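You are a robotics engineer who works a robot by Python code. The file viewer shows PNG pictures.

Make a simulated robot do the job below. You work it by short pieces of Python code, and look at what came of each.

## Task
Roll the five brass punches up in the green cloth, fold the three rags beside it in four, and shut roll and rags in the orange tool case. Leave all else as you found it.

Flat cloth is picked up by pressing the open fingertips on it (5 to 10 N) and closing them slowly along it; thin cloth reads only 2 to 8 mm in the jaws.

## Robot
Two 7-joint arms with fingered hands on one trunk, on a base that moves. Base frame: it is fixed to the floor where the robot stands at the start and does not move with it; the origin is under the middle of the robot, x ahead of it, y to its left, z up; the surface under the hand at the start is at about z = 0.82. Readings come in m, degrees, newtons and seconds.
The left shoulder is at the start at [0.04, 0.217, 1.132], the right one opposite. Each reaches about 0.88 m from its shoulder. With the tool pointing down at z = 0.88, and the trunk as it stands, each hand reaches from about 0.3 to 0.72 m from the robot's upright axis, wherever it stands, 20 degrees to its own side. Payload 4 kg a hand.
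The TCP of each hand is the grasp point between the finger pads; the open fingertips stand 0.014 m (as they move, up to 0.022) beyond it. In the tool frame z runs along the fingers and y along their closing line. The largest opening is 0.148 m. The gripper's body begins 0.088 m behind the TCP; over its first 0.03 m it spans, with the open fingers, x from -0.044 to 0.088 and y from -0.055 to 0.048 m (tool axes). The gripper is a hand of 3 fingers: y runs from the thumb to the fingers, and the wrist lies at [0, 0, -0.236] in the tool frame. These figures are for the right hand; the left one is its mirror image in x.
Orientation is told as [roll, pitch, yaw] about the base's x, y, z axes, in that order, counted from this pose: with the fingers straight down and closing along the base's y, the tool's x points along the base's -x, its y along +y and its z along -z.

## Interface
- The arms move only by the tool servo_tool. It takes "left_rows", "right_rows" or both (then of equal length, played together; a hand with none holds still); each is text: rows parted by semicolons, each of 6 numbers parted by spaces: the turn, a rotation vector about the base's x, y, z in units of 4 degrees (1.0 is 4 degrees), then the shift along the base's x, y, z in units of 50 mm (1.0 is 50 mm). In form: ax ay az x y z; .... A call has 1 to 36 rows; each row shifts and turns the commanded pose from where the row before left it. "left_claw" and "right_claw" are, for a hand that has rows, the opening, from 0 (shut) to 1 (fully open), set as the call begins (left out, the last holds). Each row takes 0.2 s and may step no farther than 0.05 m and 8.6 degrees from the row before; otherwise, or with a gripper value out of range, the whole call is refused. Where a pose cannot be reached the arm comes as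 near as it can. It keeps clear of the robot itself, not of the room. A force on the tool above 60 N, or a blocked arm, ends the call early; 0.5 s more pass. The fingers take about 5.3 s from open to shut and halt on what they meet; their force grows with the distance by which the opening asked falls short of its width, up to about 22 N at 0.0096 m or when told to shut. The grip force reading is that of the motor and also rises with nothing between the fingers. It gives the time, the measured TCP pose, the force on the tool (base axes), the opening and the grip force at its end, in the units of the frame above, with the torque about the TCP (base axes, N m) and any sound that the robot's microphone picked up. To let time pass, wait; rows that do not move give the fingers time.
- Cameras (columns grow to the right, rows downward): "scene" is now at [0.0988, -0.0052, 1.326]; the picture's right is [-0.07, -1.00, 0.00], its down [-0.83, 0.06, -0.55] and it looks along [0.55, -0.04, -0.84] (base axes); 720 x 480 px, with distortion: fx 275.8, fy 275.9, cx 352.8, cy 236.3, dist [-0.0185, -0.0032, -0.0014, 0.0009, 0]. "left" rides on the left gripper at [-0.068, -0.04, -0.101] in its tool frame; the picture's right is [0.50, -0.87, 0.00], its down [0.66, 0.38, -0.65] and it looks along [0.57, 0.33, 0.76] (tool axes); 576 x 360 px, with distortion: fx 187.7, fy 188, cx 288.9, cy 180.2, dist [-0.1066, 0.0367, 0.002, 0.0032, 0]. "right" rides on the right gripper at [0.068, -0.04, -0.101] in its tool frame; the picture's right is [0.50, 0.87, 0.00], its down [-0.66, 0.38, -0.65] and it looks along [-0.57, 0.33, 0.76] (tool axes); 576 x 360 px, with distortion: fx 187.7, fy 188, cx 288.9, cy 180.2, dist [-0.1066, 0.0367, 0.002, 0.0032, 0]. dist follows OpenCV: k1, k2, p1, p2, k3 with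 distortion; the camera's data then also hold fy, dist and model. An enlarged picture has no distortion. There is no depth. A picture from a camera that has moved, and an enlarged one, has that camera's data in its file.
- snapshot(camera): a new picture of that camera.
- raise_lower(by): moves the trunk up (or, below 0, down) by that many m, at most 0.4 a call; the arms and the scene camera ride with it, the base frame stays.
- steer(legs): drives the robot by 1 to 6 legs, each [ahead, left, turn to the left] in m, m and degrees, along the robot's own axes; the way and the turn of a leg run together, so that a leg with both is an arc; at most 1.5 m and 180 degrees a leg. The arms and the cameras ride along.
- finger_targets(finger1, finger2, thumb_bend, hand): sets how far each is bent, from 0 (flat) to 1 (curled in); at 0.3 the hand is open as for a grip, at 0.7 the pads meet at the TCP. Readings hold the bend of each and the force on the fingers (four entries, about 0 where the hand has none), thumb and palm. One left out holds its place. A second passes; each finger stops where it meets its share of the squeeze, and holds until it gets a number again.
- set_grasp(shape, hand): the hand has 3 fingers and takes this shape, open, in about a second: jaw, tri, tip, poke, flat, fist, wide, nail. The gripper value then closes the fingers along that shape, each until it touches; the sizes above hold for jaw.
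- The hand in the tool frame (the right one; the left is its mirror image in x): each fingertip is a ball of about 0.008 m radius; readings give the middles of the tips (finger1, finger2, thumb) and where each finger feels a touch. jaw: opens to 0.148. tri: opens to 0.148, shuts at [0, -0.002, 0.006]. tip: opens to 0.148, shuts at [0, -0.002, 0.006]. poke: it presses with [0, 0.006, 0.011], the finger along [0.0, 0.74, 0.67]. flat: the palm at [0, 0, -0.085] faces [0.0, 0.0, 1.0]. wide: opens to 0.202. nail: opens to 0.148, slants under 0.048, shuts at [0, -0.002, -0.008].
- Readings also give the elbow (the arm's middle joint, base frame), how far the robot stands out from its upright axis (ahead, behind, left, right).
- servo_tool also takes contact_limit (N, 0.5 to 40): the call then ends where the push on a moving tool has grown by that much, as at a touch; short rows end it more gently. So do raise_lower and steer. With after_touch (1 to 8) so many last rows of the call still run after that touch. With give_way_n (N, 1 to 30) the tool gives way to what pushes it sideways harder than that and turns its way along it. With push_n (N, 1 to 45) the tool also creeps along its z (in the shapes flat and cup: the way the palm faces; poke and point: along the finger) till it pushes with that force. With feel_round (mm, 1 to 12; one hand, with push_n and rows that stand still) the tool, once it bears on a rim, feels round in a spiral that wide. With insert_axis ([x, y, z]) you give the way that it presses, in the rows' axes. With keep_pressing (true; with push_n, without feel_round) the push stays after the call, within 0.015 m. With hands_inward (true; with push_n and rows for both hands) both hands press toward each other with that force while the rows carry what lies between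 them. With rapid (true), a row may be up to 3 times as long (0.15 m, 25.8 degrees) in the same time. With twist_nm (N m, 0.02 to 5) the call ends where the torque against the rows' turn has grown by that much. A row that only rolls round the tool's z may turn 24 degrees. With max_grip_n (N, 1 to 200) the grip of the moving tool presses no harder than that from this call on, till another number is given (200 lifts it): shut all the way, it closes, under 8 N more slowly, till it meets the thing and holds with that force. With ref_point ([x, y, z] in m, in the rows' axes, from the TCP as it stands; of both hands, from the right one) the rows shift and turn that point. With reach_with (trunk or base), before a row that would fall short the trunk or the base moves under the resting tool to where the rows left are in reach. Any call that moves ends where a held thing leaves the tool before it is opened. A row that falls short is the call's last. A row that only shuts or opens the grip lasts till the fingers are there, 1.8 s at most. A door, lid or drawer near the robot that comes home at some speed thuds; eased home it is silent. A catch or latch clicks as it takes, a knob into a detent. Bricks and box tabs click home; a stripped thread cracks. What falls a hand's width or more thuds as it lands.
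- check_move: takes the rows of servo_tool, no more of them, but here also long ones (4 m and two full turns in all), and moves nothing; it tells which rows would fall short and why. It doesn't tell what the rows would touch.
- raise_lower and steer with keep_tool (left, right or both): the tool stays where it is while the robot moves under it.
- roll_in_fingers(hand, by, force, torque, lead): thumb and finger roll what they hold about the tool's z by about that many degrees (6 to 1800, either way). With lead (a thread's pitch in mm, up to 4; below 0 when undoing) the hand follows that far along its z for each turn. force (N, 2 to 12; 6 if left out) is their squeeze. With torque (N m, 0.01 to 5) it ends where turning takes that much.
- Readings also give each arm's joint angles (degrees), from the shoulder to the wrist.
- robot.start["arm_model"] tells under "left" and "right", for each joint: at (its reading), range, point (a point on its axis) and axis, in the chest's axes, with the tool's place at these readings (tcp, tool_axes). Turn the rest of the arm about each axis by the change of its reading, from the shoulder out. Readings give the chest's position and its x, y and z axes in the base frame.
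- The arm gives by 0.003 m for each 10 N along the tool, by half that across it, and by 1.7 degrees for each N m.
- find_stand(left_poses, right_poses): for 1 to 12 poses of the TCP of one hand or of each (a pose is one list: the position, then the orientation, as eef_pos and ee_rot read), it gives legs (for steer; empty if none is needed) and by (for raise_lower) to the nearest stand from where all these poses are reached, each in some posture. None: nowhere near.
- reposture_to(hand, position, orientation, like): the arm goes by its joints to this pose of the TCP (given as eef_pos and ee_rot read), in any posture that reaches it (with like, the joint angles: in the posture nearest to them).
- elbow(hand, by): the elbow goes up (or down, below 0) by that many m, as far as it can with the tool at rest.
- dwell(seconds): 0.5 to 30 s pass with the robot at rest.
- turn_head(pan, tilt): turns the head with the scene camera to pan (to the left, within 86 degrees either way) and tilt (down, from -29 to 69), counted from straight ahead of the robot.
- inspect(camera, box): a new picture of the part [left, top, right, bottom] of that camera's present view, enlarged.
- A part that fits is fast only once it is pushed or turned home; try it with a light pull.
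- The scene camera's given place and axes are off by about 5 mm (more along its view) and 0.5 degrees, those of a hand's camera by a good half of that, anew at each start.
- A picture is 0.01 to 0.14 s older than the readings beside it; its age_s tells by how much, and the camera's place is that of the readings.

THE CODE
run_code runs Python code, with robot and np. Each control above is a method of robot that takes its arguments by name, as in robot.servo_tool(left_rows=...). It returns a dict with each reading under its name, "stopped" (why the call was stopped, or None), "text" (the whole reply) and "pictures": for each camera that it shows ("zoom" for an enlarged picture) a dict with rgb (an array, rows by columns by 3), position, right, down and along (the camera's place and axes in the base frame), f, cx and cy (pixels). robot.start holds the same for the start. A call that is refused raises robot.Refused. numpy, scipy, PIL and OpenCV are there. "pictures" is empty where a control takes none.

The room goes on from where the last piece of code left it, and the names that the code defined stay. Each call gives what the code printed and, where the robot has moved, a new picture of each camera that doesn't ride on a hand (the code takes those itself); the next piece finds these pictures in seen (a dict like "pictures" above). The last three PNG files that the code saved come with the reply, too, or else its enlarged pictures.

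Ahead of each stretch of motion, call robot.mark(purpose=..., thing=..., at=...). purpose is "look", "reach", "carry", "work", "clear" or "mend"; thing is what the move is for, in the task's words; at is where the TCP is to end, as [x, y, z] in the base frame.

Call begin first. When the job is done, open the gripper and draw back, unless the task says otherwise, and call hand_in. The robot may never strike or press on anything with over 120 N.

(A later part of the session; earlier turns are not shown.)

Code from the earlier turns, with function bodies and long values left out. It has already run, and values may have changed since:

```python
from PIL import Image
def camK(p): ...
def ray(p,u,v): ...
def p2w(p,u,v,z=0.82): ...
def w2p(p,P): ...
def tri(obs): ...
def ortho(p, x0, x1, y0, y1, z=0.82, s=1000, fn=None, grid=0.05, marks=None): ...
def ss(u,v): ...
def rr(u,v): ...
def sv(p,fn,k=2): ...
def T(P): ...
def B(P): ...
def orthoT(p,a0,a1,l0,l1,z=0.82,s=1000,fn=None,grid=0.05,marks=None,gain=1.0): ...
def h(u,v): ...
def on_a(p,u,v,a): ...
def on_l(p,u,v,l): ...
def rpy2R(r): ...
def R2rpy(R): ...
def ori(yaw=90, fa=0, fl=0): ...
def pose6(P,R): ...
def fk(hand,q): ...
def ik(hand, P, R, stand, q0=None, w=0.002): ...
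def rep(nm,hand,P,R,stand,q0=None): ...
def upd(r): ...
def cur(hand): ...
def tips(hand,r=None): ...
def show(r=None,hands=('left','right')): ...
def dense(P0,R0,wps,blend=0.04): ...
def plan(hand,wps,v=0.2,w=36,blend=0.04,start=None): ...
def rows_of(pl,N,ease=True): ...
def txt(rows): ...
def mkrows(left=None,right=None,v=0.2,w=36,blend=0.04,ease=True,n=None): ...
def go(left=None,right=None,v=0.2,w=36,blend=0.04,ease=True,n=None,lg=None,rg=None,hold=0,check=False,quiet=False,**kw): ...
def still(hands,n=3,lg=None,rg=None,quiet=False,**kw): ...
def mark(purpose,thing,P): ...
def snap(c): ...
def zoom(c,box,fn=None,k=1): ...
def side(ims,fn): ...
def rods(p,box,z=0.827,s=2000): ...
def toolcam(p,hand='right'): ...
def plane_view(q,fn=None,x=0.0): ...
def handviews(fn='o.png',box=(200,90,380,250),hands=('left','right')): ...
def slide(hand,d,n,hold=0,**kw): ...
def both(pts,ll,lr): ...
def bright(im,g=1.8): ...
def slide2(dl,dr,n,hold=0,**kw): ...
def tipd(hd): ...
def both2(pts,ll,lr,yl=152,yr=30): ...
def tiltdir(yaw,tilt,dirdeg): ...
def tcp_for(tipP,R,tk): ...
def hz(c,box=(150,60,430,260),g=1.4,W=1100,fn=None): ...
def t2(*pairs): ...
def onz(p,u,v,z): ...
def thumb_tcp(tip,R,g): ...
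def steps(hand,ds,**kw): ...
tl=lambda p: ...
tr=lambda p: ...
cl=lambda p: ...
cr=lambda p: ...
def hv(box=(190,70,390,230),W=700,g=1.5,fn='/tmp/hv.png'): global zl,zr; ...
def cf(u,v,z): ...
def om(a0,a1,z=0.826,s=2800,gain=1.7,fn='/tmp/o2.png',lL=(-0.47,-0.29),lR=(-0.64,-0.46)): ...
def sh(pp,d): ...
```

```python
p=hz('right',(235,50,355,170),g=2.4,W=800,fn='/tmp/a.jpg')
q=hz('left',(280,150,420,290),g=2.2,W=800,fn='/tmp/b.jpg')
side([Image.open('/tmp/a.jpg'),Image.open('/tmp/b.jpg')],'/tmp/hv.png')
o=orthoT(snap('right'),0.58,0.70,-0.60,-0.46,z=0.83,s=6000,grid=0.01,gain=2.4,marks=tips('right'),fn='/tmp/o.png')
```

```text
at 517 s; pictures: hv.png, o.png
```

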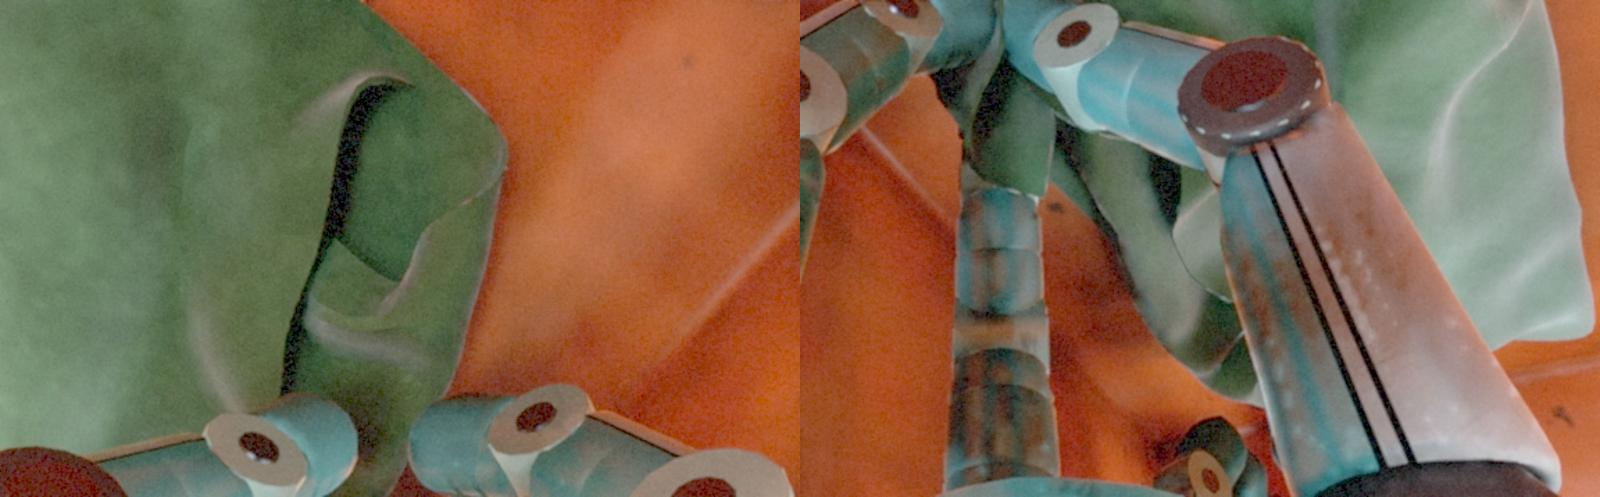

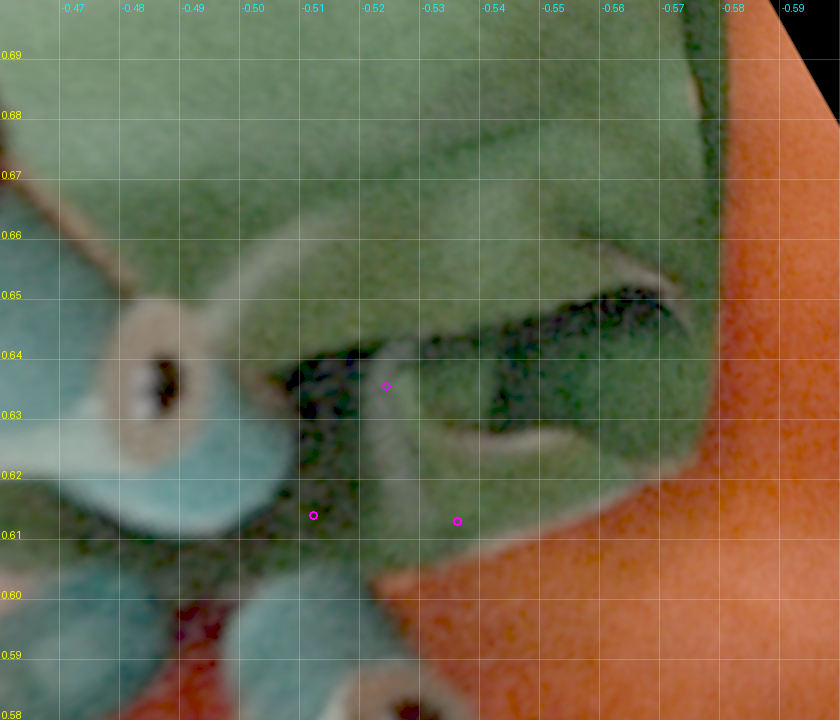

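```python
mark('reach','green cloth: edge of the outer flap',[0.621,-0.487,0.874])
r=go(right=[([0.621,-0.487,0.874],ori(90,0))],v=0.07,w=10,rg=0.028,hold=1)
p=hz('right',(225,120,365,260),g=2.6,W=800,fn='/tmp/a.jpg')
q=hz('left',(280,170,400,290),g=2.4,W=800,fn='/tmp/b.jpg')
side([Image.open('/tmp/a.jpg'),Image.open('/tmp/b.jpg')],'/tmp/hv.png')
a=orthoT(snap('left'),0.58,0.70,-0.56,-0.40,z=0.835,s=5000,grid=0.01,gain=2.4,marks=tips('right'))
b=orthoT(snap('right'),0.58,0.70,-0.58,-0.42,z=0.835,s=5000,grid=0.01,gain=2.4,marks=tips('right'))
side([a,b],'/tmp/o.png')
```

```text
t=519.1 stopped=None base [0.1629, -0.4089, 17.6] chest z 1.1316
  right P [ 0.6208 -0.4874  0.8739] rpy [-0.1 -0.  90.1] F [ 0.4 -0.7  0. ] gap 0.0285 grip 0.0 jaw ff [0.0, 0.1, 0.1, 0.1, 0.1] q [96, 13, -105, 71, -109, 95, 29]
  * right joints allow a turn about the tool's z of: [150.0, -200.0]
  wall 10s rows 5
at 519 s; pictures: scene, hv.png, o.png
```

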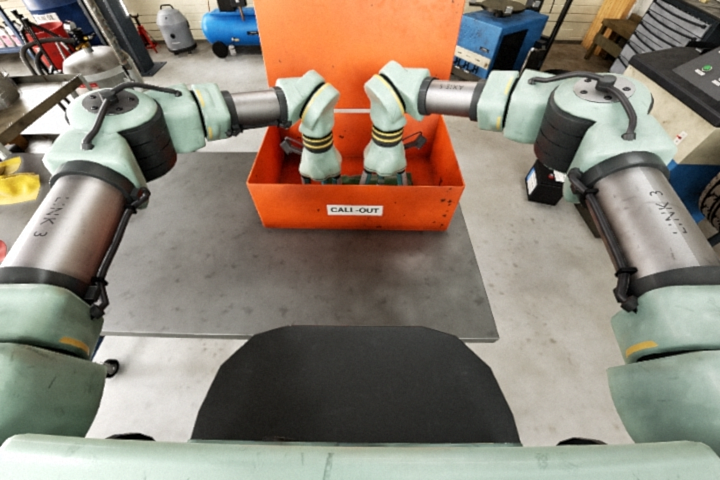

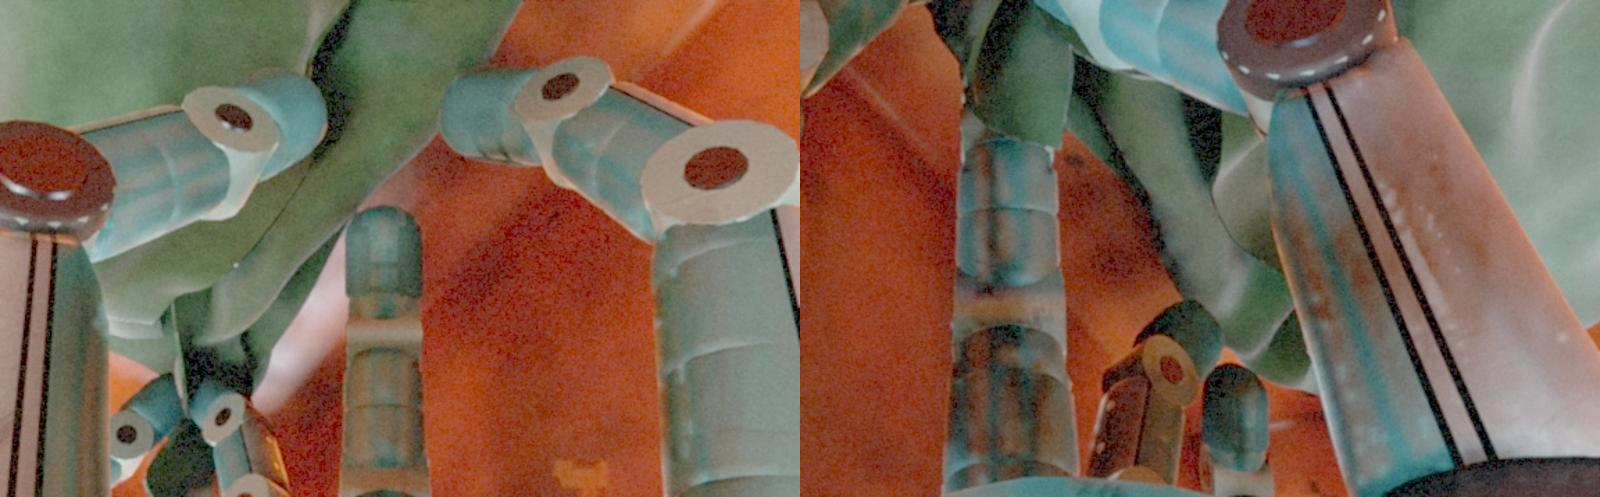

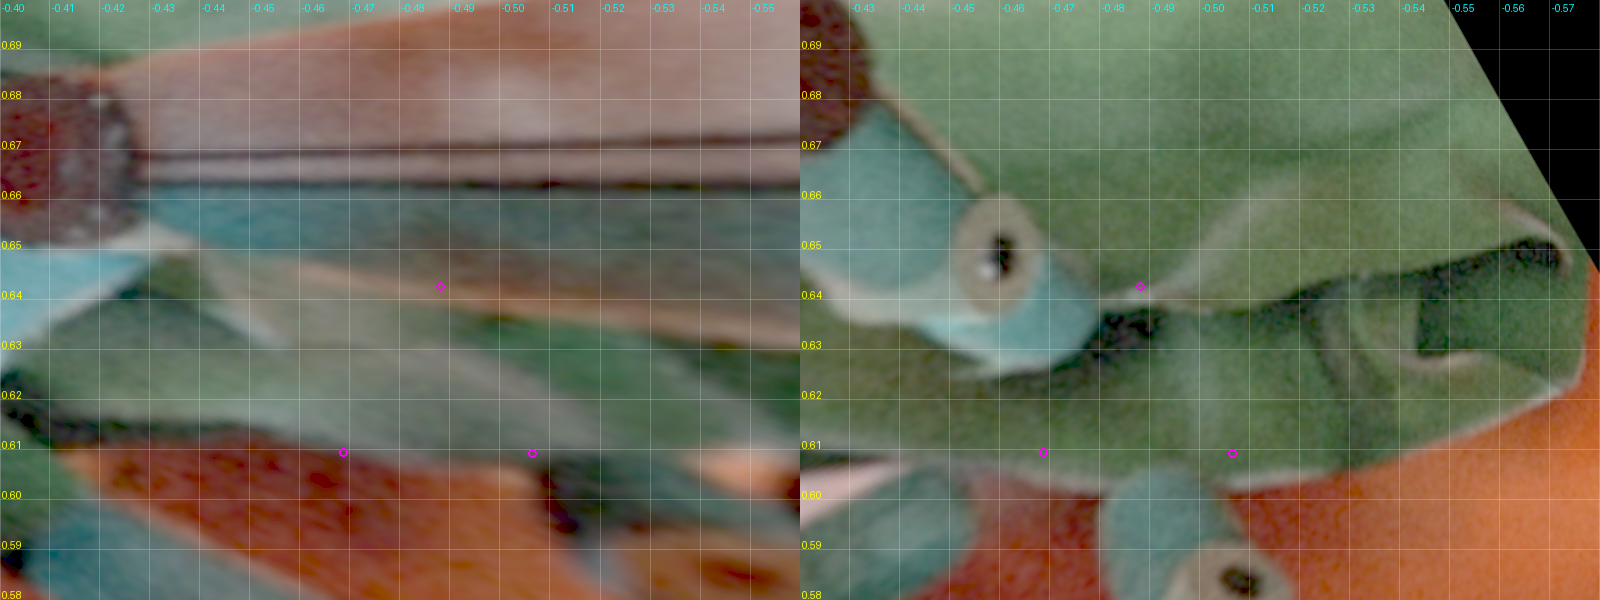

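```python
mark('work','green cloth: raise the outer flap',[0.598,-0.352,0.915])
W_=[([0.604,-0.350,0.868],ori(90,-8)),([0.597,-0.350,0.89],ori(90,-13)),([0.600,-0.352,0.915],ori(90,-12))]
go(left=W_,check=True)
r=go(left=W_,v=0.05,w=14,blend=0.015,hold=1,contact_limit=8)
p=hz('right',(215,90,385,260),g=2.4,W=800,fn='/tmp/a.jpg')
q=hz('left',(240,130,400,290),g=2.2,W=800,fn='/tmp/b.jpg')
side([Image.open('/tmp/a.jpg'),Image.open('/tmp/b.jpg')],'/tmp/hv.png')
om(0.57,0.77,z=0.835,s=3000,gain=2.1,lL=(-0.58,-0.31),lR=(-0.63,-0.36))
```

```text
check 4 every row is in reach
left fingertips at the last pose, as now bent (base frame): [[0.668, -0.158, 0.908], [0.673, -0.174, 0.908], [0.682, -0.163, 0.907]]
t=522.5 stopped=None base [0.1629, -0.4088, 17.6] chest z 1.1316
  left P [ 0.5999 -0.3521  0.9151] rpy [11.9 -0.1 90.1] F [ 0.7 -0.6 -0.2] gap 0.0 grip 21.9 jaw ff [0.0, 0.1, 0.0, 0.0, 0.1] q [99, 11, -106, 62, -103, 110, 12]
  * left joints allow a turn about the tool's z of: [180.0, -180.0]
  wall 26s rows 11
at 522 s; pictures: scene, hv.png, o2.png
```

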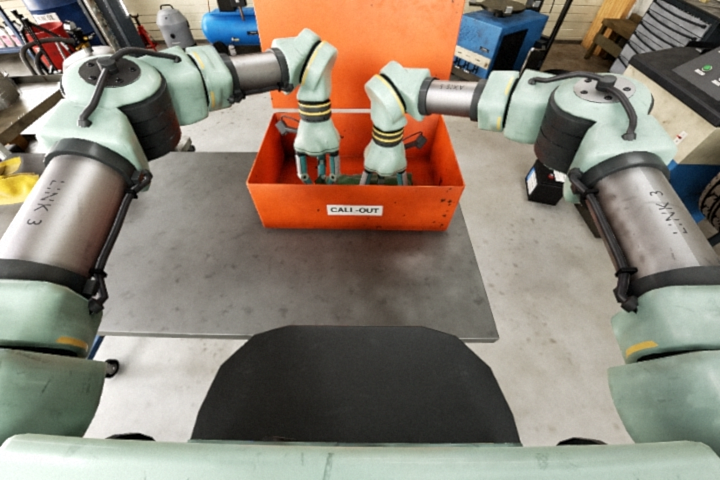

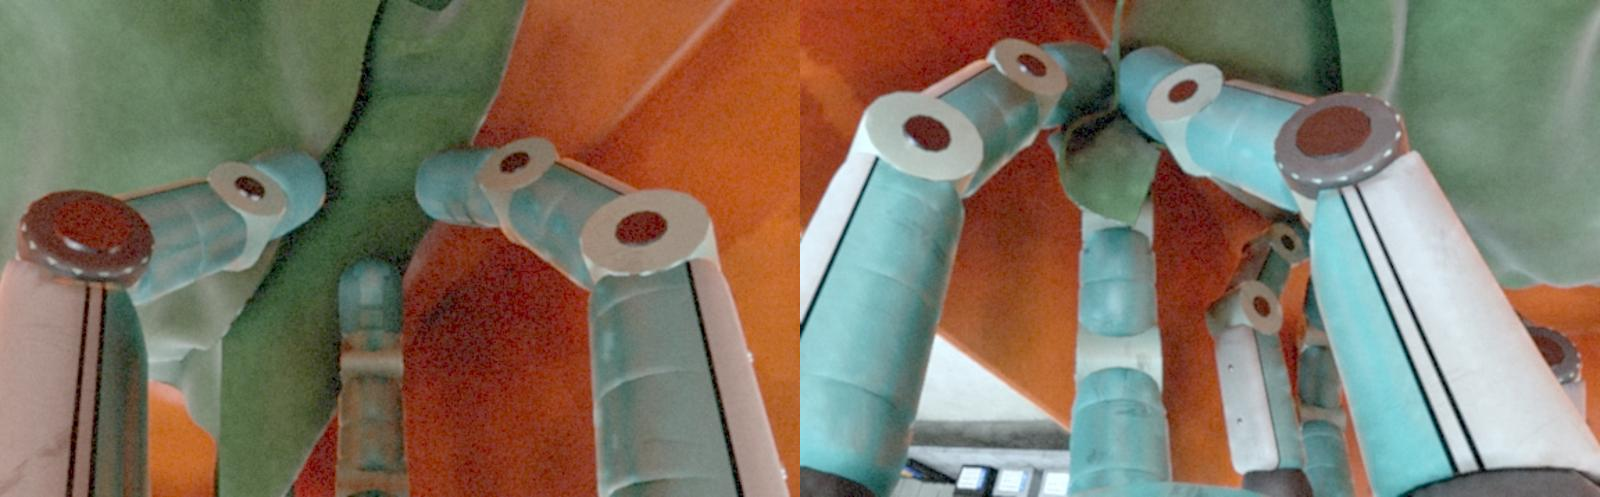

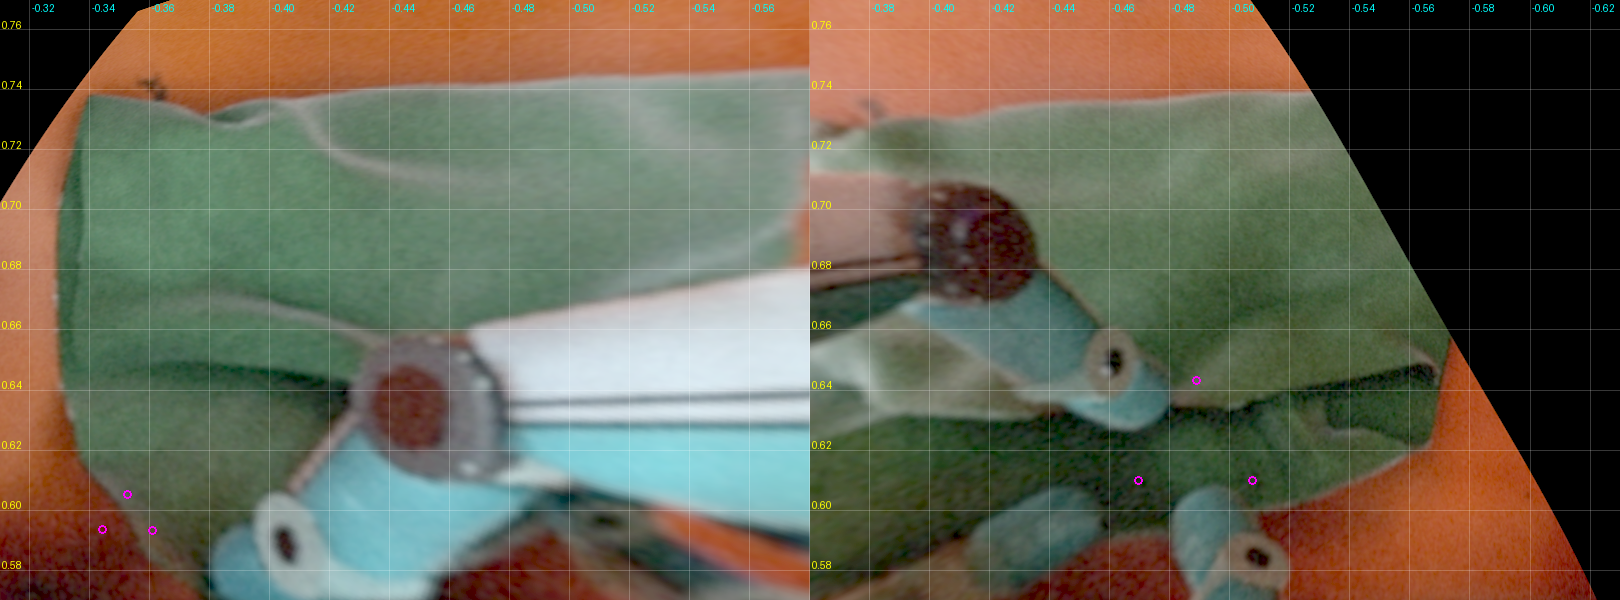

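```python
mark('work','green cloth: raise the outer flap',[0.602,-0.337,0.935])
r=go(left=[([0.602,-0.337,0.935],ori(90,-10))],v=0.05,w=14,hold=1)
p=hz('right',(215,110,385,300),g=2.4,W=760,fn='/tmp/a.jpg')
q=hz('left',(250,90,420,280),g=2.2,W=760,fn='/tmp/b.jpg')
side([Image.open('/tmp/a.jpg'),Image.open('/tmp/b.jpg')],'/tmp/hv.png')
om(0.57,0.77,z=0.84,s=3000,gain=2.1,lL=(-0.58,-0.31),lR=(-0.63,-0.36))
```

```text
t=523.8 stopped=None base [0.1629, -0.4089, 17.6] chest z 1.1316
  left P [ 0.6027 -0.337   0.9353] rpy [10.  0. 90.] F [ 0.6 -0.9 -0.3] gap 0.0 grip 21.4 jaw ff [0.0, 0.0, 0.0, 0.0, 0.0] q [101, 14, -105, 65, -103, 110, 12]
  * left joints allow a turn about the tool's z of: [180.0, -180.0]
  wall 15s rows 5
at 524 s; pictures: scene, hv.png, o2.png
```

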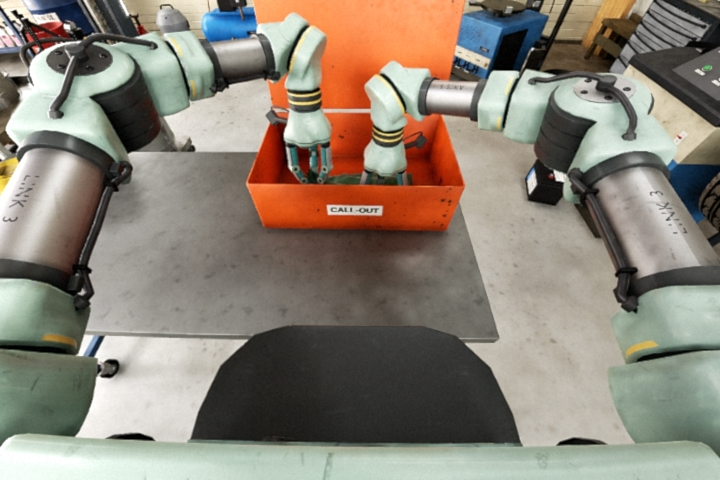

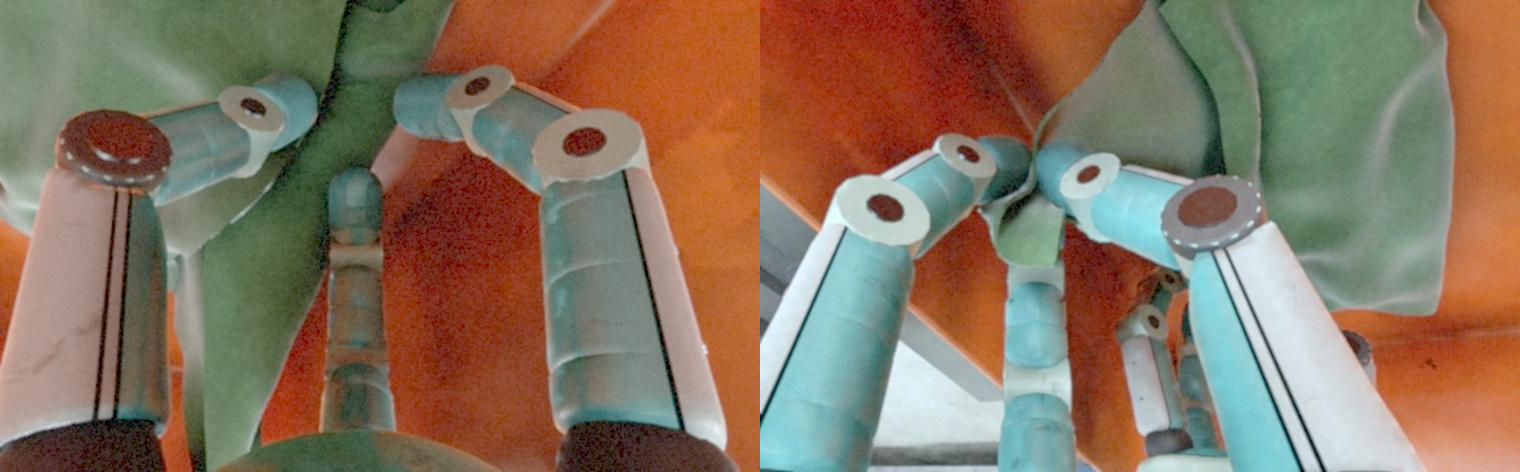

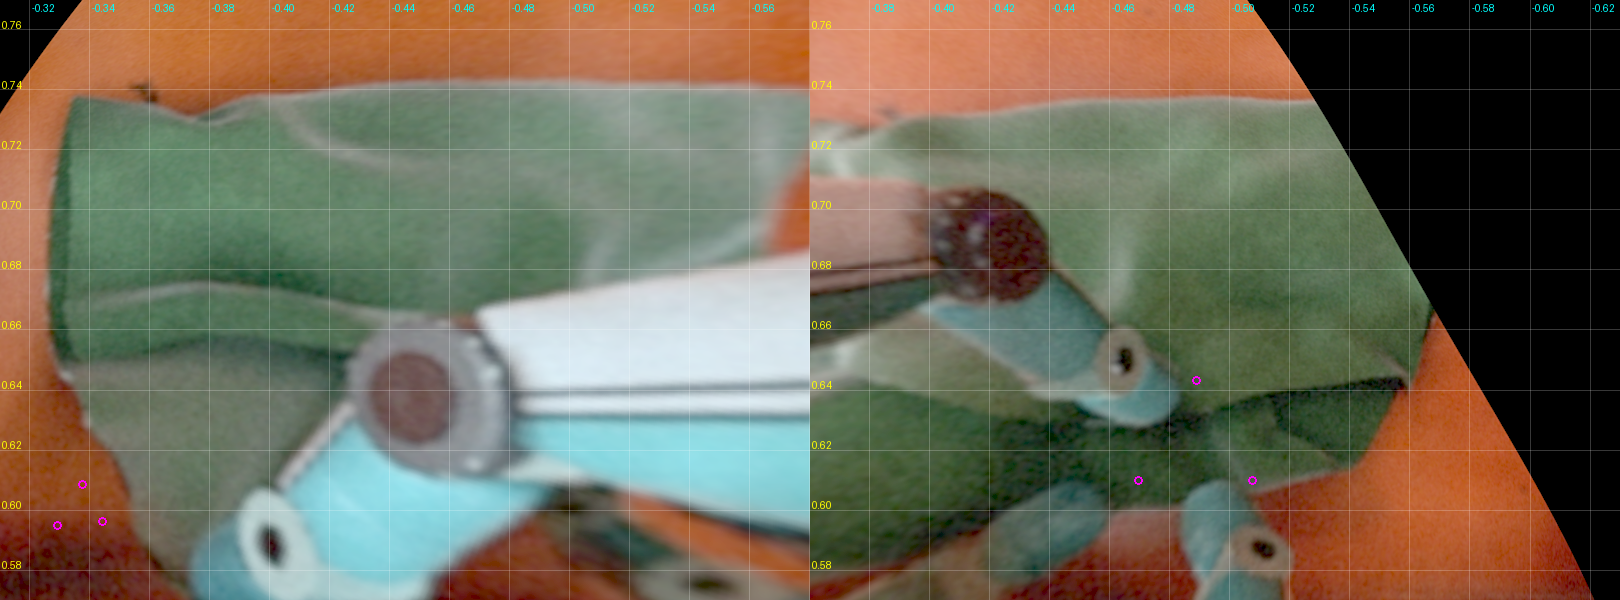

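```python
print({k:v for k,v in r.items() if 'bend' in k or 'finger' in k})
mark('reach','green cloth: edge of the outer flap',[0.617,-0.487,0.843])
r=upd(robot.finger_targets(thumb_bend=0.685,hand='right'))
print(tips('right'))
r=go(left=[([0.604,-0.362,0.912],ori(90,-10))],right=[([0.616,-0.487,0.86],ori(90,0)),([0.617,-0.487,0.843],ori(90,0))],v=0.04,w=10,hold=1)
print(tips('right'))
p=hz('right',(225,100,365,240),g=2.4,W=800,fn='/tmp/a.jpg')
q=hz('left',(250,120,400,270),g=2.2,W=800,fn='/tmp/b.jpg')
side([Image.open('/tmp/a.jpg'),Image.open('/tmp/b.jpg')],'/tmp/hv.png')
```

```text
{'left_finger_gap': 0.0, 'left_bend': [0.68, 0.69, 0.7], 'left_finger forces': [0.0, 0.0, 0.0, 0.0, 0.0, 0.0], 'left_fingertips': [[-0.0077, 0.0065, 0.0082], [0.0071, 0.0051, 0.0079], [0.0005, -0.007, 0.0071]], 'right_finger_gap': 0.0285, 'right_bend': [0.63, 0.63, 0.62], 'right_finger forces': [0.0, 0.0, 0.0, 0.0, 0.1, 0.0], 'right_fingertips': [[0.0191, 0.0116, 0.0059], [-0.0188, 0.0113, 0.0064], [0.0007, -0.0219, 0.0057]]}
[[ 0.6097 -0.5074  0.8677]
 [ 0.61   -0.4695  0.8672]
 [ 0.6337 -0.4879  0.8673]]
t=526.3 stopped=stopped in row 5 (right hand): the held thing left the tool; the commanded pose is now the measured one base [0.1629, -0.4088, 17.6] chest z 1.1315
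  left P [ 0.6038 -0.3593  0.9146] rpy [10.  0. 90.] F [0.1 0.7 1.3] gap 0.0 grip 22.1 jaw ff [0.0, 0.0, 0.0, 0.1, 0.0] q [99, 11, -105, 62, -103, 108, 14]
  right P [ 0.6169 -0.4869  0.8462] rpy [ 0.   0.  90.1] F [ 0.3 -0.2  0.3] gap 0.0146 grip 0.1 fingers ff [0.1, 0.1, 0.1, 0.0, 0.0] q [93, 13, -105, 72, -110, 92, 31]
  * left joints allow a turn about the tool's z of: [140.0, -160.0] | right joints allow a turn about the tool's z of: [160.0, -200.0] | stopped in row 5 (right hand): the held thing left the tool; the commanded pose is now the measured one
  wall 12s rows 7
[[ 0.6053 -0.506   0.8403]
 [ 0.6056 -0.4681  0.8398]
 [ 0.6293 -0.4865  0.8399]]
at 526 s; pictures: scene, hv.png
```

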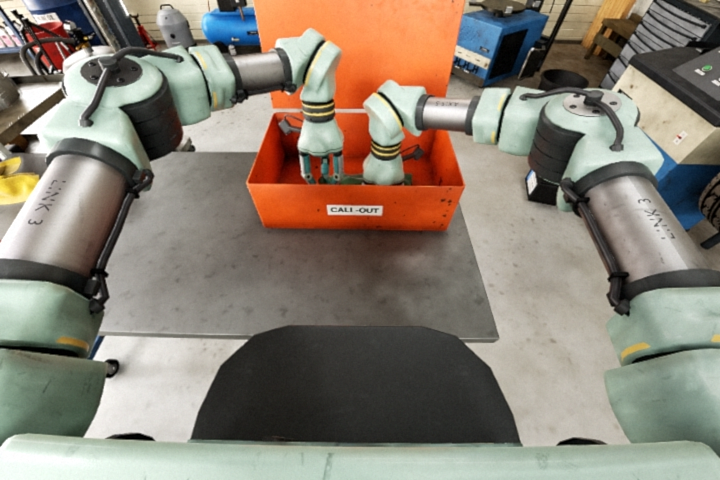

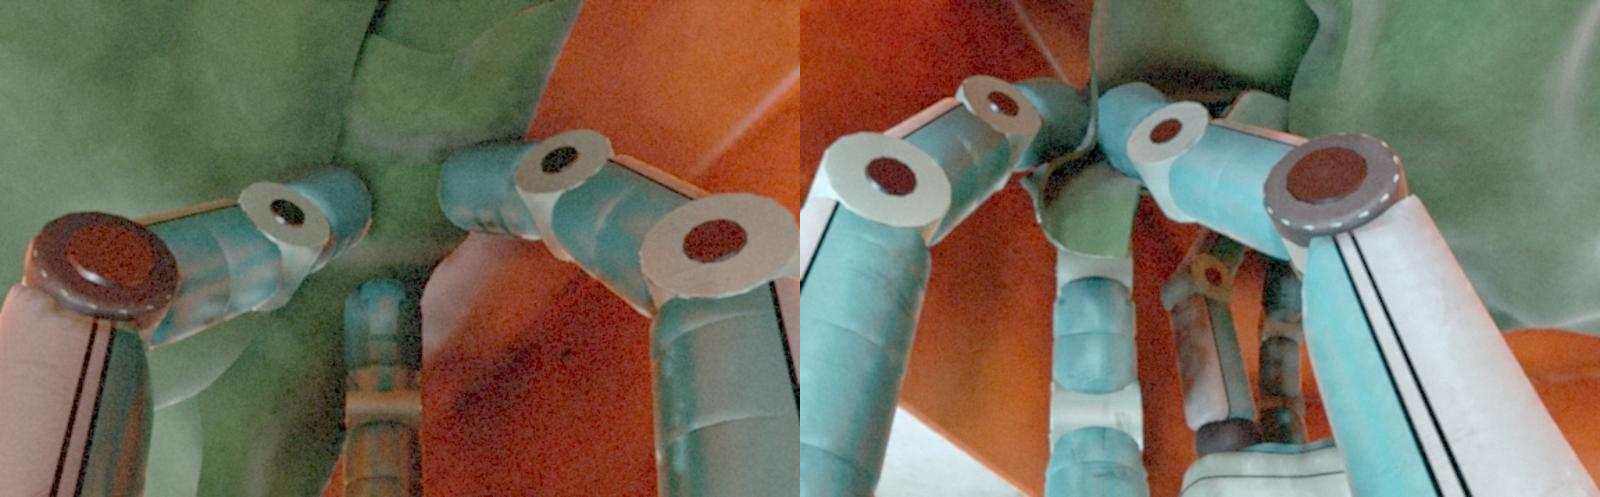

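```python
mark('work','green cloth: pinch the outer flap',[0.617,-0.487,0.842])
r=slide('right',[0.0,0,-0.0045],2,hold=1)
r=still('right',6,right_claw=0)
tipd('right'); print(tips('right'))
p=hz('right',(225,100,365,240),g=2.4,W=800,fn='/tmp/a.jpg')
q=hz('left',(250,120,400,270),g=2.2,W=800,fn='/tmp/b.jpg')
side([Image.open('/tmp/a.jpg'),Image.open('/tmp/b.jpg')],'/tmp/hv.png')
```

```text
t=527.1 stopped=None base [0.1629, -0.4088, 17.6] chest z 1.1316
  right P [ 0.6171 -0.4866  0.8422] rpy [-0.1 -0.  90.1] F [0.3 0.  0.7] gap 0.0146 grip 0.0 fingers ff [0.0, 0.0, 0.1, 0.0, 0.0] q [92, 13, -105, 72, -111, 92, 31]
  * right joints allow a turn about the tool's z of: [160.0, -200.0]
t=530.1 stopped=None base [0.1629, -0.4088, 17.6] chest z 1.1316
  right P [ 0.617  -0.4866  0.8424] rpy [-0.1 -0.  90.1] F [ 0.6 -0.2  1.3] gap 0.0 grip 22.3 jaw ff [0.0, 0.0, 0.0, 0.1, 0.0] q [92, 13, -105, 72, -111, 92, 31]
  * right joints allow a turn about the tool's z of: [160.0, -200.0]
right tip dist [0.0126, 0.0105, 0.0105] mid [ 0.6143 -0.4865  0.8344]
[[ 0.6116 -0.4928  0.834 ]
 [ 0.6114 -0.4802  0.8343]
 [ 0.6199 -0.4864  0.835 ]]
at 530 s; pictures: scene, hv.png
```

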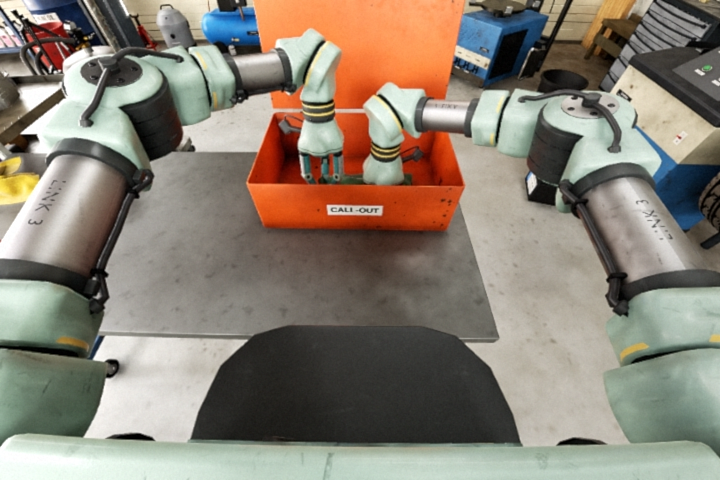

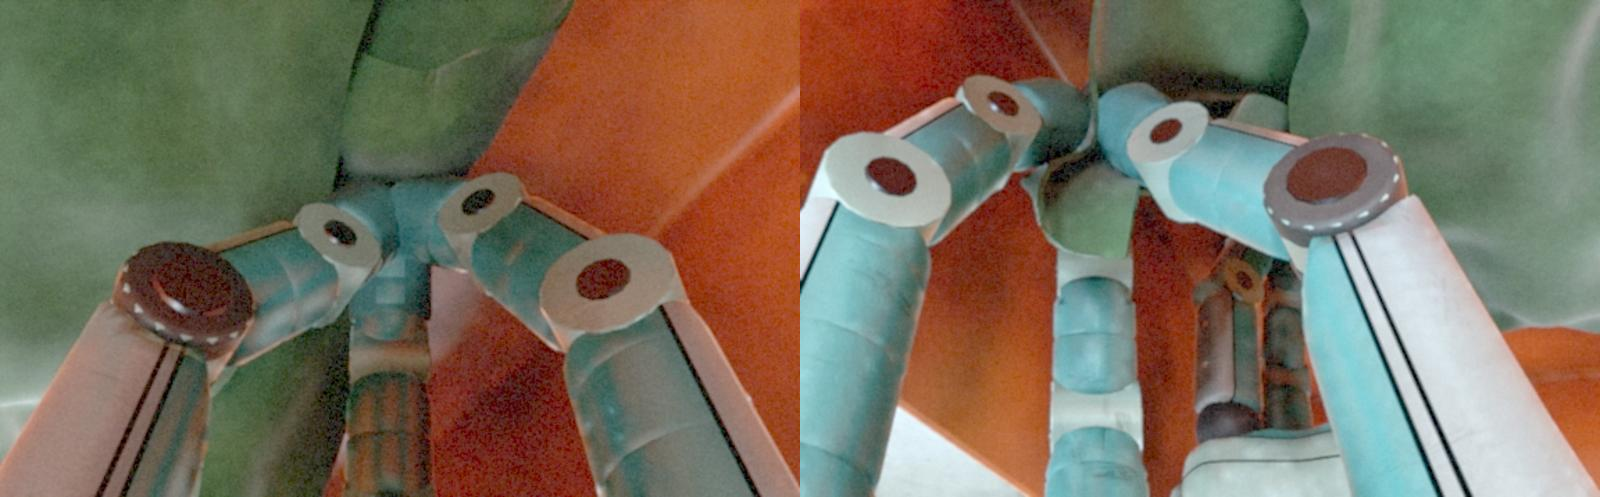

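```python
mark('work','green cloth: draw the outer flap out',[0.603,-0.492,0.868])
r=go(right=[([0.607,-0.488,0.848],ori(90,-4)),([0.603,-0.492,0.868],ori(90,-8))],v=0.04,w=12,blend=0.01,hold=1)
tipd('right')
p=hz('right',(215,90,385,260),g=2.4,W=800,fn='/tmp/a.jpg')
q=hz('left',(250,120,400,270),g=2.2,W=800,fn='/tmp/b.jpg')
side([Image.open('/tmp/a.jpg'),Image.open('/tmp/b.jpg')],'/tmp/hv.png')
om(0.57,0.77,z=0.835,s=3000,gain=2.1,lL=(-0.58,-0.31),lR=(-0.63,-0.36))
```

```text
t=532.3 stopped=None base [0.1629, -0.4088, 17.6] chest z 1.1316
  right P [ 0.6031 -0.4927  0.8678] rpy [ 7.8  0.  90. ] F [ 0.  -0.5 -0.5] gap 0.0 grip 3.2 jaw ff [0.0, 0.0, 0.1, 0.0, 0.0] q [95, 12, -106, 66, -104, 100, 22]
  * right joints allow a turn about the tool's z of: [170.0, -190.0]
  wall 14s rows 8
right tip dist [0.0148, 0.0128, 0.0125] mid [ 0.6018 -0.4927  0.8603]
at 533 s; pictures: scene, hv.png, o2.png
```

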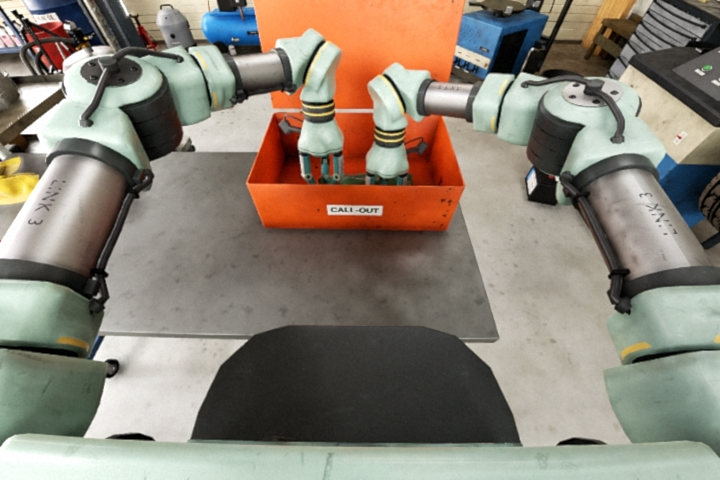

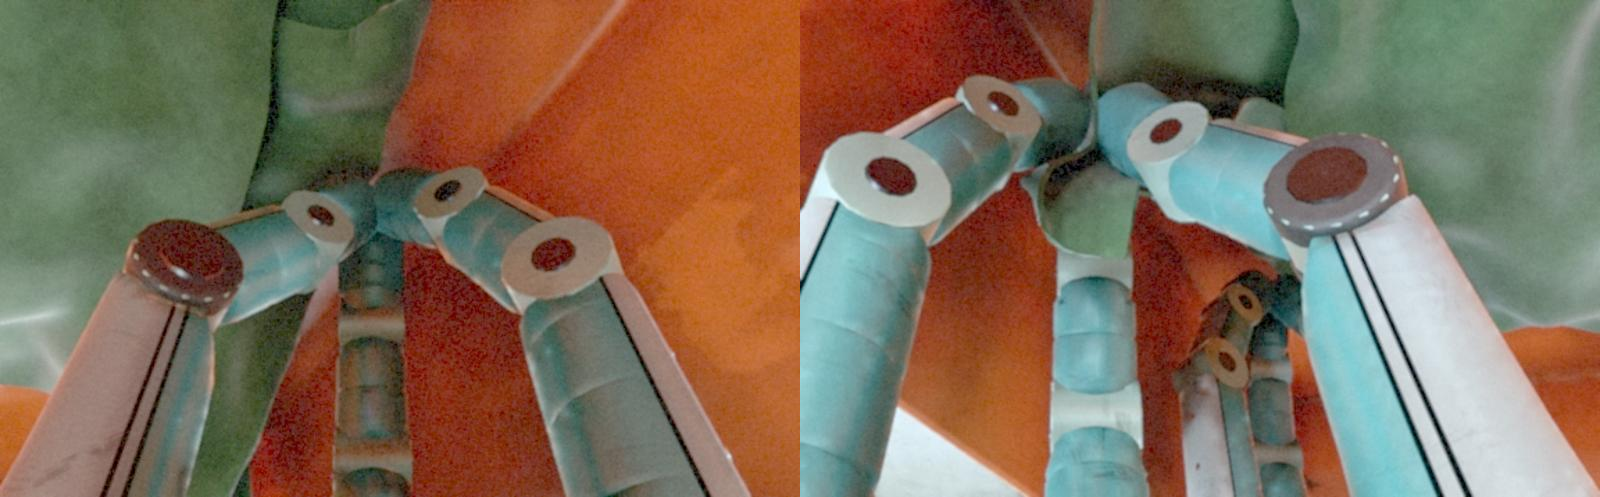

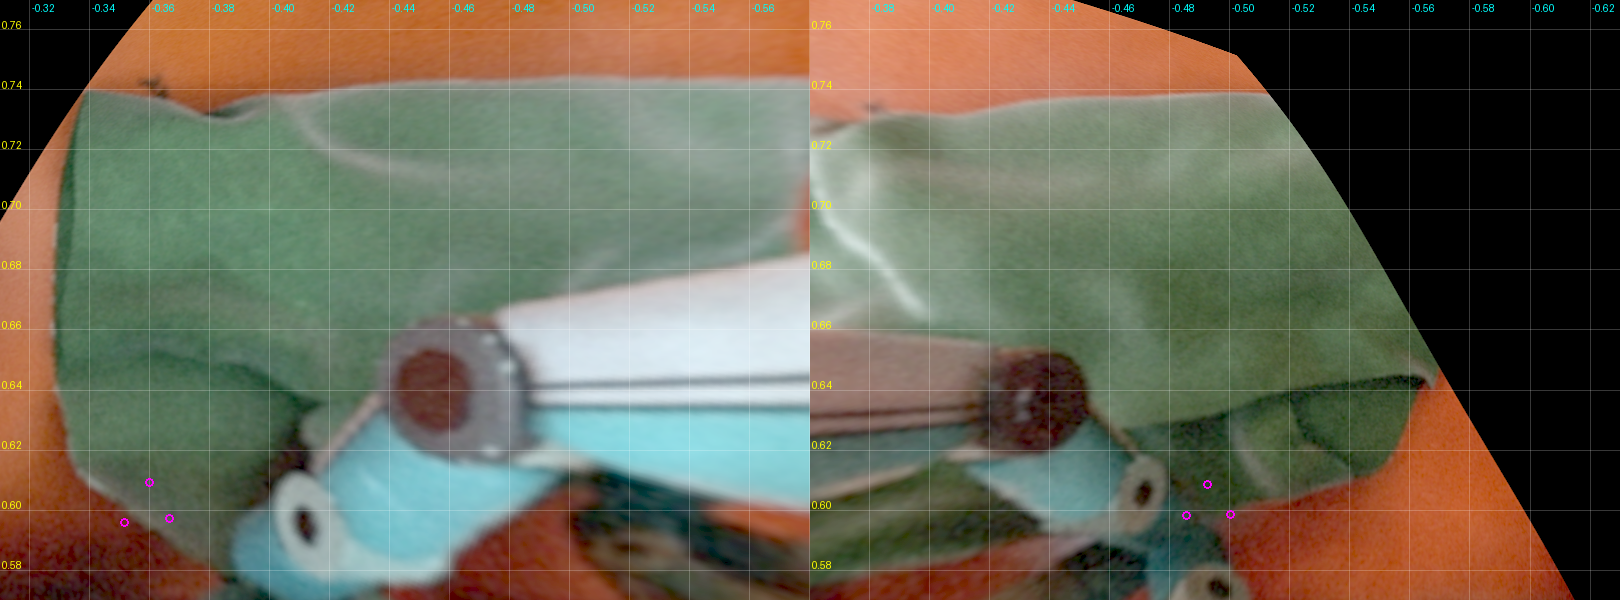

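```python
mark('mend','green cloth: pinch the outer flap again',[0.599,-0.495,0.845])
r=go(right=[([0.599,-0.495,0.862],ori(90,-12))],v=0.04,w=8,n=5,rg=0.03,hold=1,quiet=True)
print(tips('right'))
r=slide('right',[0,0,-0.022],8,contact_limit=3)
print(tips('right'))
p=hz('right',(215,90,385,260),g=2.4,W=800,fn='/tmp/a.png')
```

```text
[[ 0.5857 -0.5142  0.8587]
 [ 0.5866 -0.4743  0.859 ]
 [ 0.6208 -0.4944  0.8506]]
t=536.3 stopped=stopped in row 8 (right hand): the force on the tool changed by as much as was asked; the commanded pose now lies on the row's line, as far along as the tool got base [0.1629, -0.4088, 17.6] chest z 1.1316
  right P [ 0.5995 -0.4945  0.8449] rpy [12.  0. 90.] F [-0.3 -0.3  1.2] gap 0.0294 grip 0.0 jaw ff [0.0, 0.0, 0.0, 0.1, 0.0] q [92, 10, -107, 60, -102, 102, 16]
  * right joints allow a turn about the tool's z of: [160.0, -180.0] | stopped in row 8 (right hand): the force on the tool changed by as much as was asked; the commanded pose now lies on the row's line, as far along as the tool got
[[ 0.586  -0.5143  0.8414]
 [ 0.5869 -0.4744  0.8417]
 [ 0.6196 -0.4938  0.8349]]
at 536 s; pictures: scene, a.png
```

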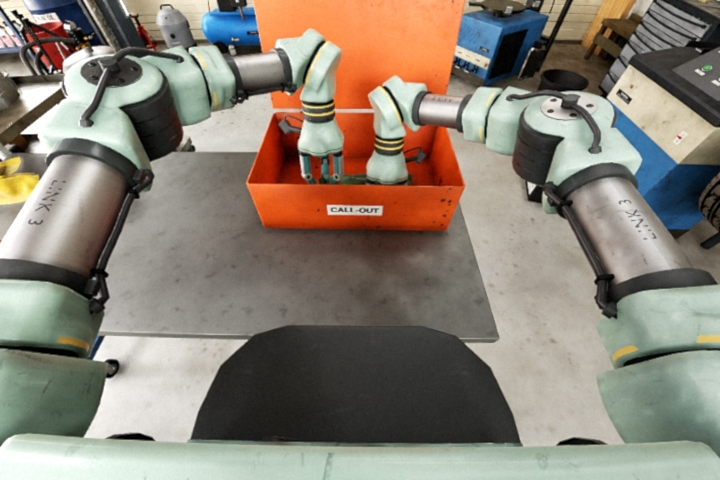

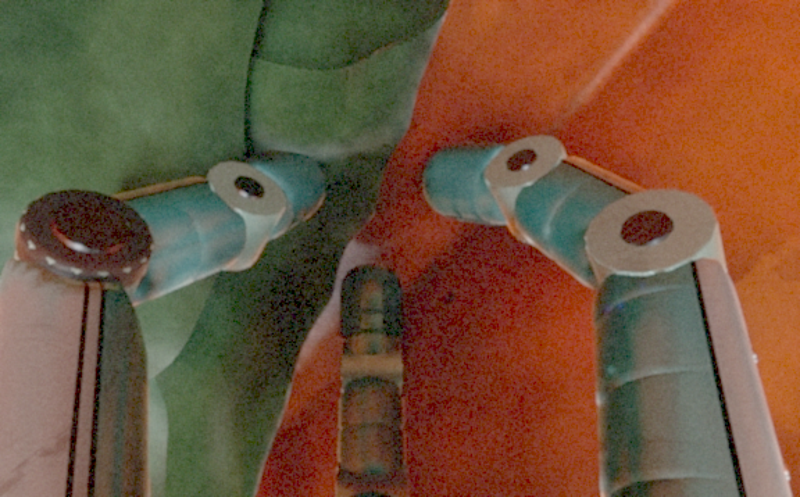

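```python
mark('mend','green cloth: pinch the outer flap again',[0.594,-0.495,0.842])
r=still('right',2,push_n=4,quiet=True)
r=slide('right',[-0.006,0,-0.002],6,hold=1,right_claw=0,push_n=4.5)
tipd('right'); print(tips('right'))
p=hz('right',(215,90,385,260),g=2.4,W=800,fn='/tmp/a.png')
om(0.57,0.72,z=0.83,s=4000,gain=2.3,lL=(-0.52,-0.33),lR=(-0.60,-0.41))
```

```text
t=538.9 stopped=None base [0.1629, -0.4089, 17.6] chest z 1.1315
  right P [ 0.5928 -0.4945  0.841 ] rpy [12.  -0.  89.9] F [ 1.6 -0.7  3. ] gap 0.0 grip 21.8 jaw ff [0.0, 0.1, 0.0, 0.1, 0.0] q [92, 11, -107, 63, -103, 101, 18]
  * right joints allow a turn about the tool's z of: [160.0, -190.0]
right tip dist [0.0098, 0.0093, 0.0094] mid [ 0.5911 -0.4945  0.8341]
[[ 0.5881 -0.4992  0.8341]
 [ 0.5887 -0.4894  0.8341]
 [ 0.5964 -0.4949  0.8341]]
at 539 s; pictures: scene, a.png, o2.png
```

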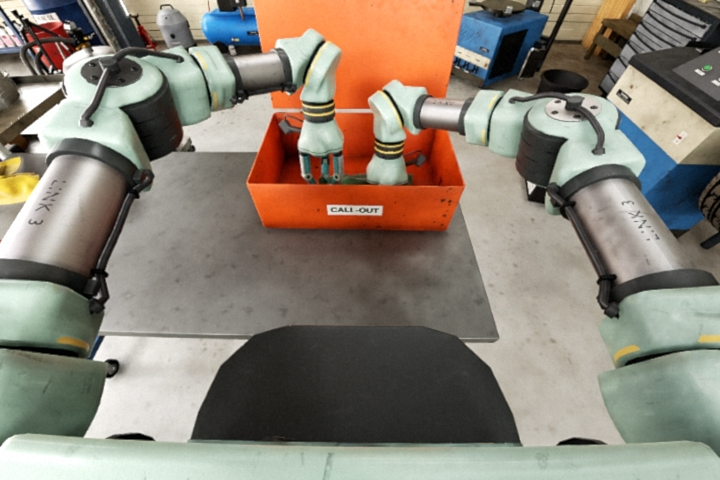

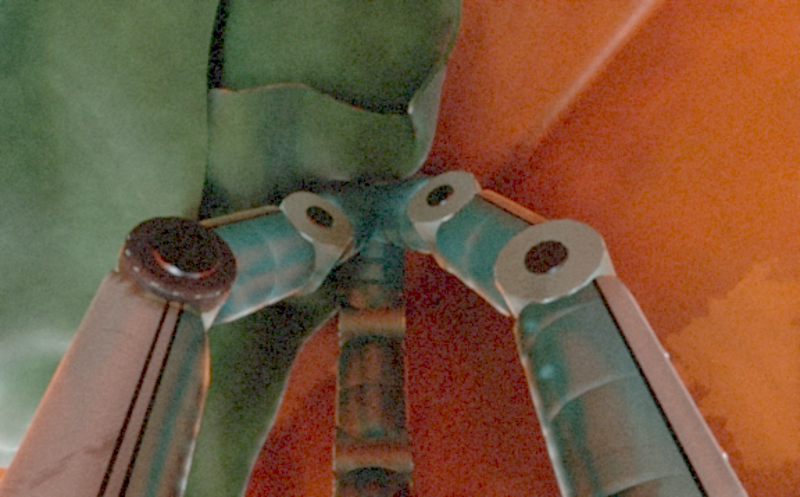

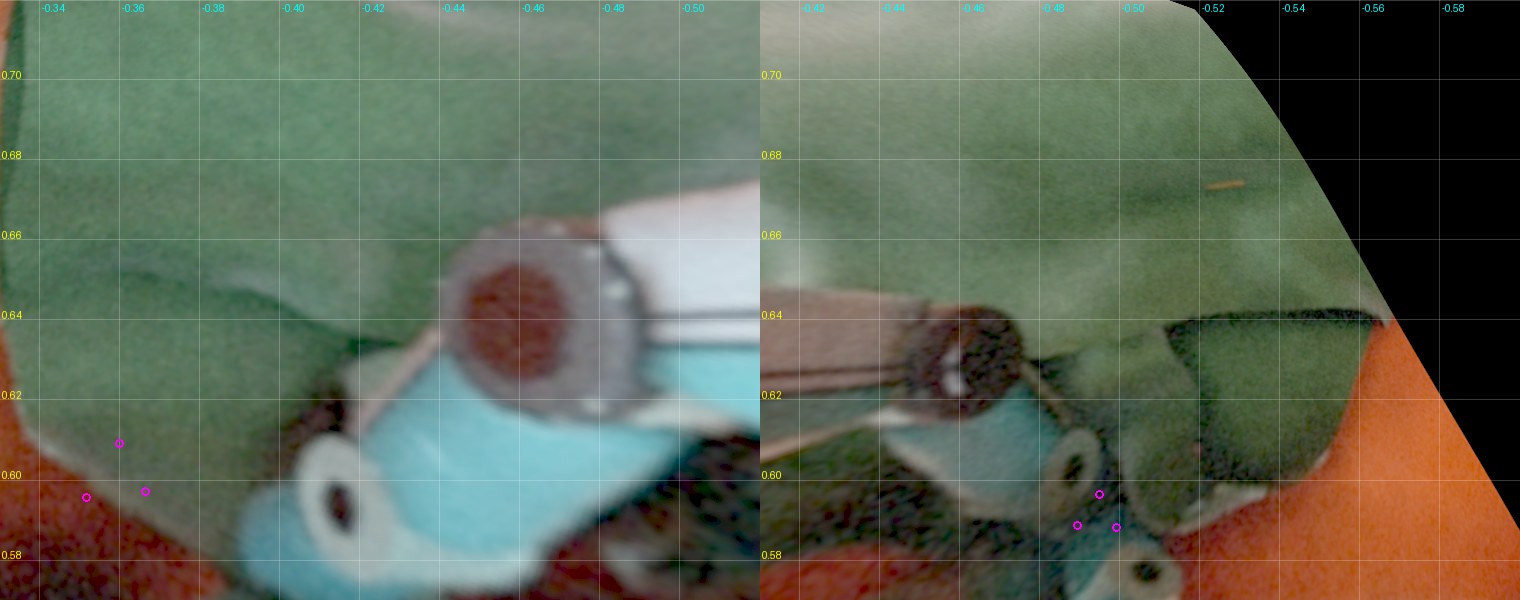

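```python
mark('mend','green cloth: pinch the outer flap with all three tips',[0.612,-0.49,0.84])
r=go(right=[([0.597,-0.494,0.852],ori(90,-9)),([0.612,-0.490,0.853],ori(90,0))],v=0.05,w=16,blend=0.008,rg=0.012,quiet=True)
r=upd(robot.finger_targets(finger1=0.595,finger2=0.595,thumb_bend=0.685,hand='right'))
print(tips('right'))
r=slide('right',[0,0,-0.016],5,contact_limit=3)
print(tips('right'))
p=hz('right',(215,90,385,260),g=2.4,W=800,fn='/tmp/a.png')
om(0.57,0.72,z=0.83,s=4000,gain=2.3,lL=(-0.52,-0.33),lR=(-0.60,-0.41))
```

```text
[[ 0.5976 -0.5145  0.8462]
 [ 0.597  -0.4666  0.8464]
 [ 0.623  -0.4908  0.8462]]
t=543.0 stopped=stopped in row 5 (right hand): the force on the tool changed by as much as was asked; the commanded pose now lies on the row's line, as far along as the tool got base [0.1629, -0.4088, 17.6] chest z 1.1315
  right P [ 0.6112 -0.4901  0.8406] rpy [ 0.5  0.  90.1] F [ 0.2 -0.4  1. ] gap 0.0202 grip 0.0 fingers ff [0.1, 0.0, 0.0, 0.1, 0.0] q [93, 14, -105, 73, -110, 92, 31]
  * right joints allow a turn about the tool's z of: [160.0, -200.0] | stopped in row 5 (right hand): the force on the tool changed by as much as was asked; the commanded pose now lies on the row's line, as far along as the tool got
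[[ 0.5977 -0.5139  0.8345]
 [ 0.5964 -0.4655  0.8343]
 [ 0.6228 -0.4906  0.836 ]]
at 543 s; pictures: scene, a.png, o2.png
```

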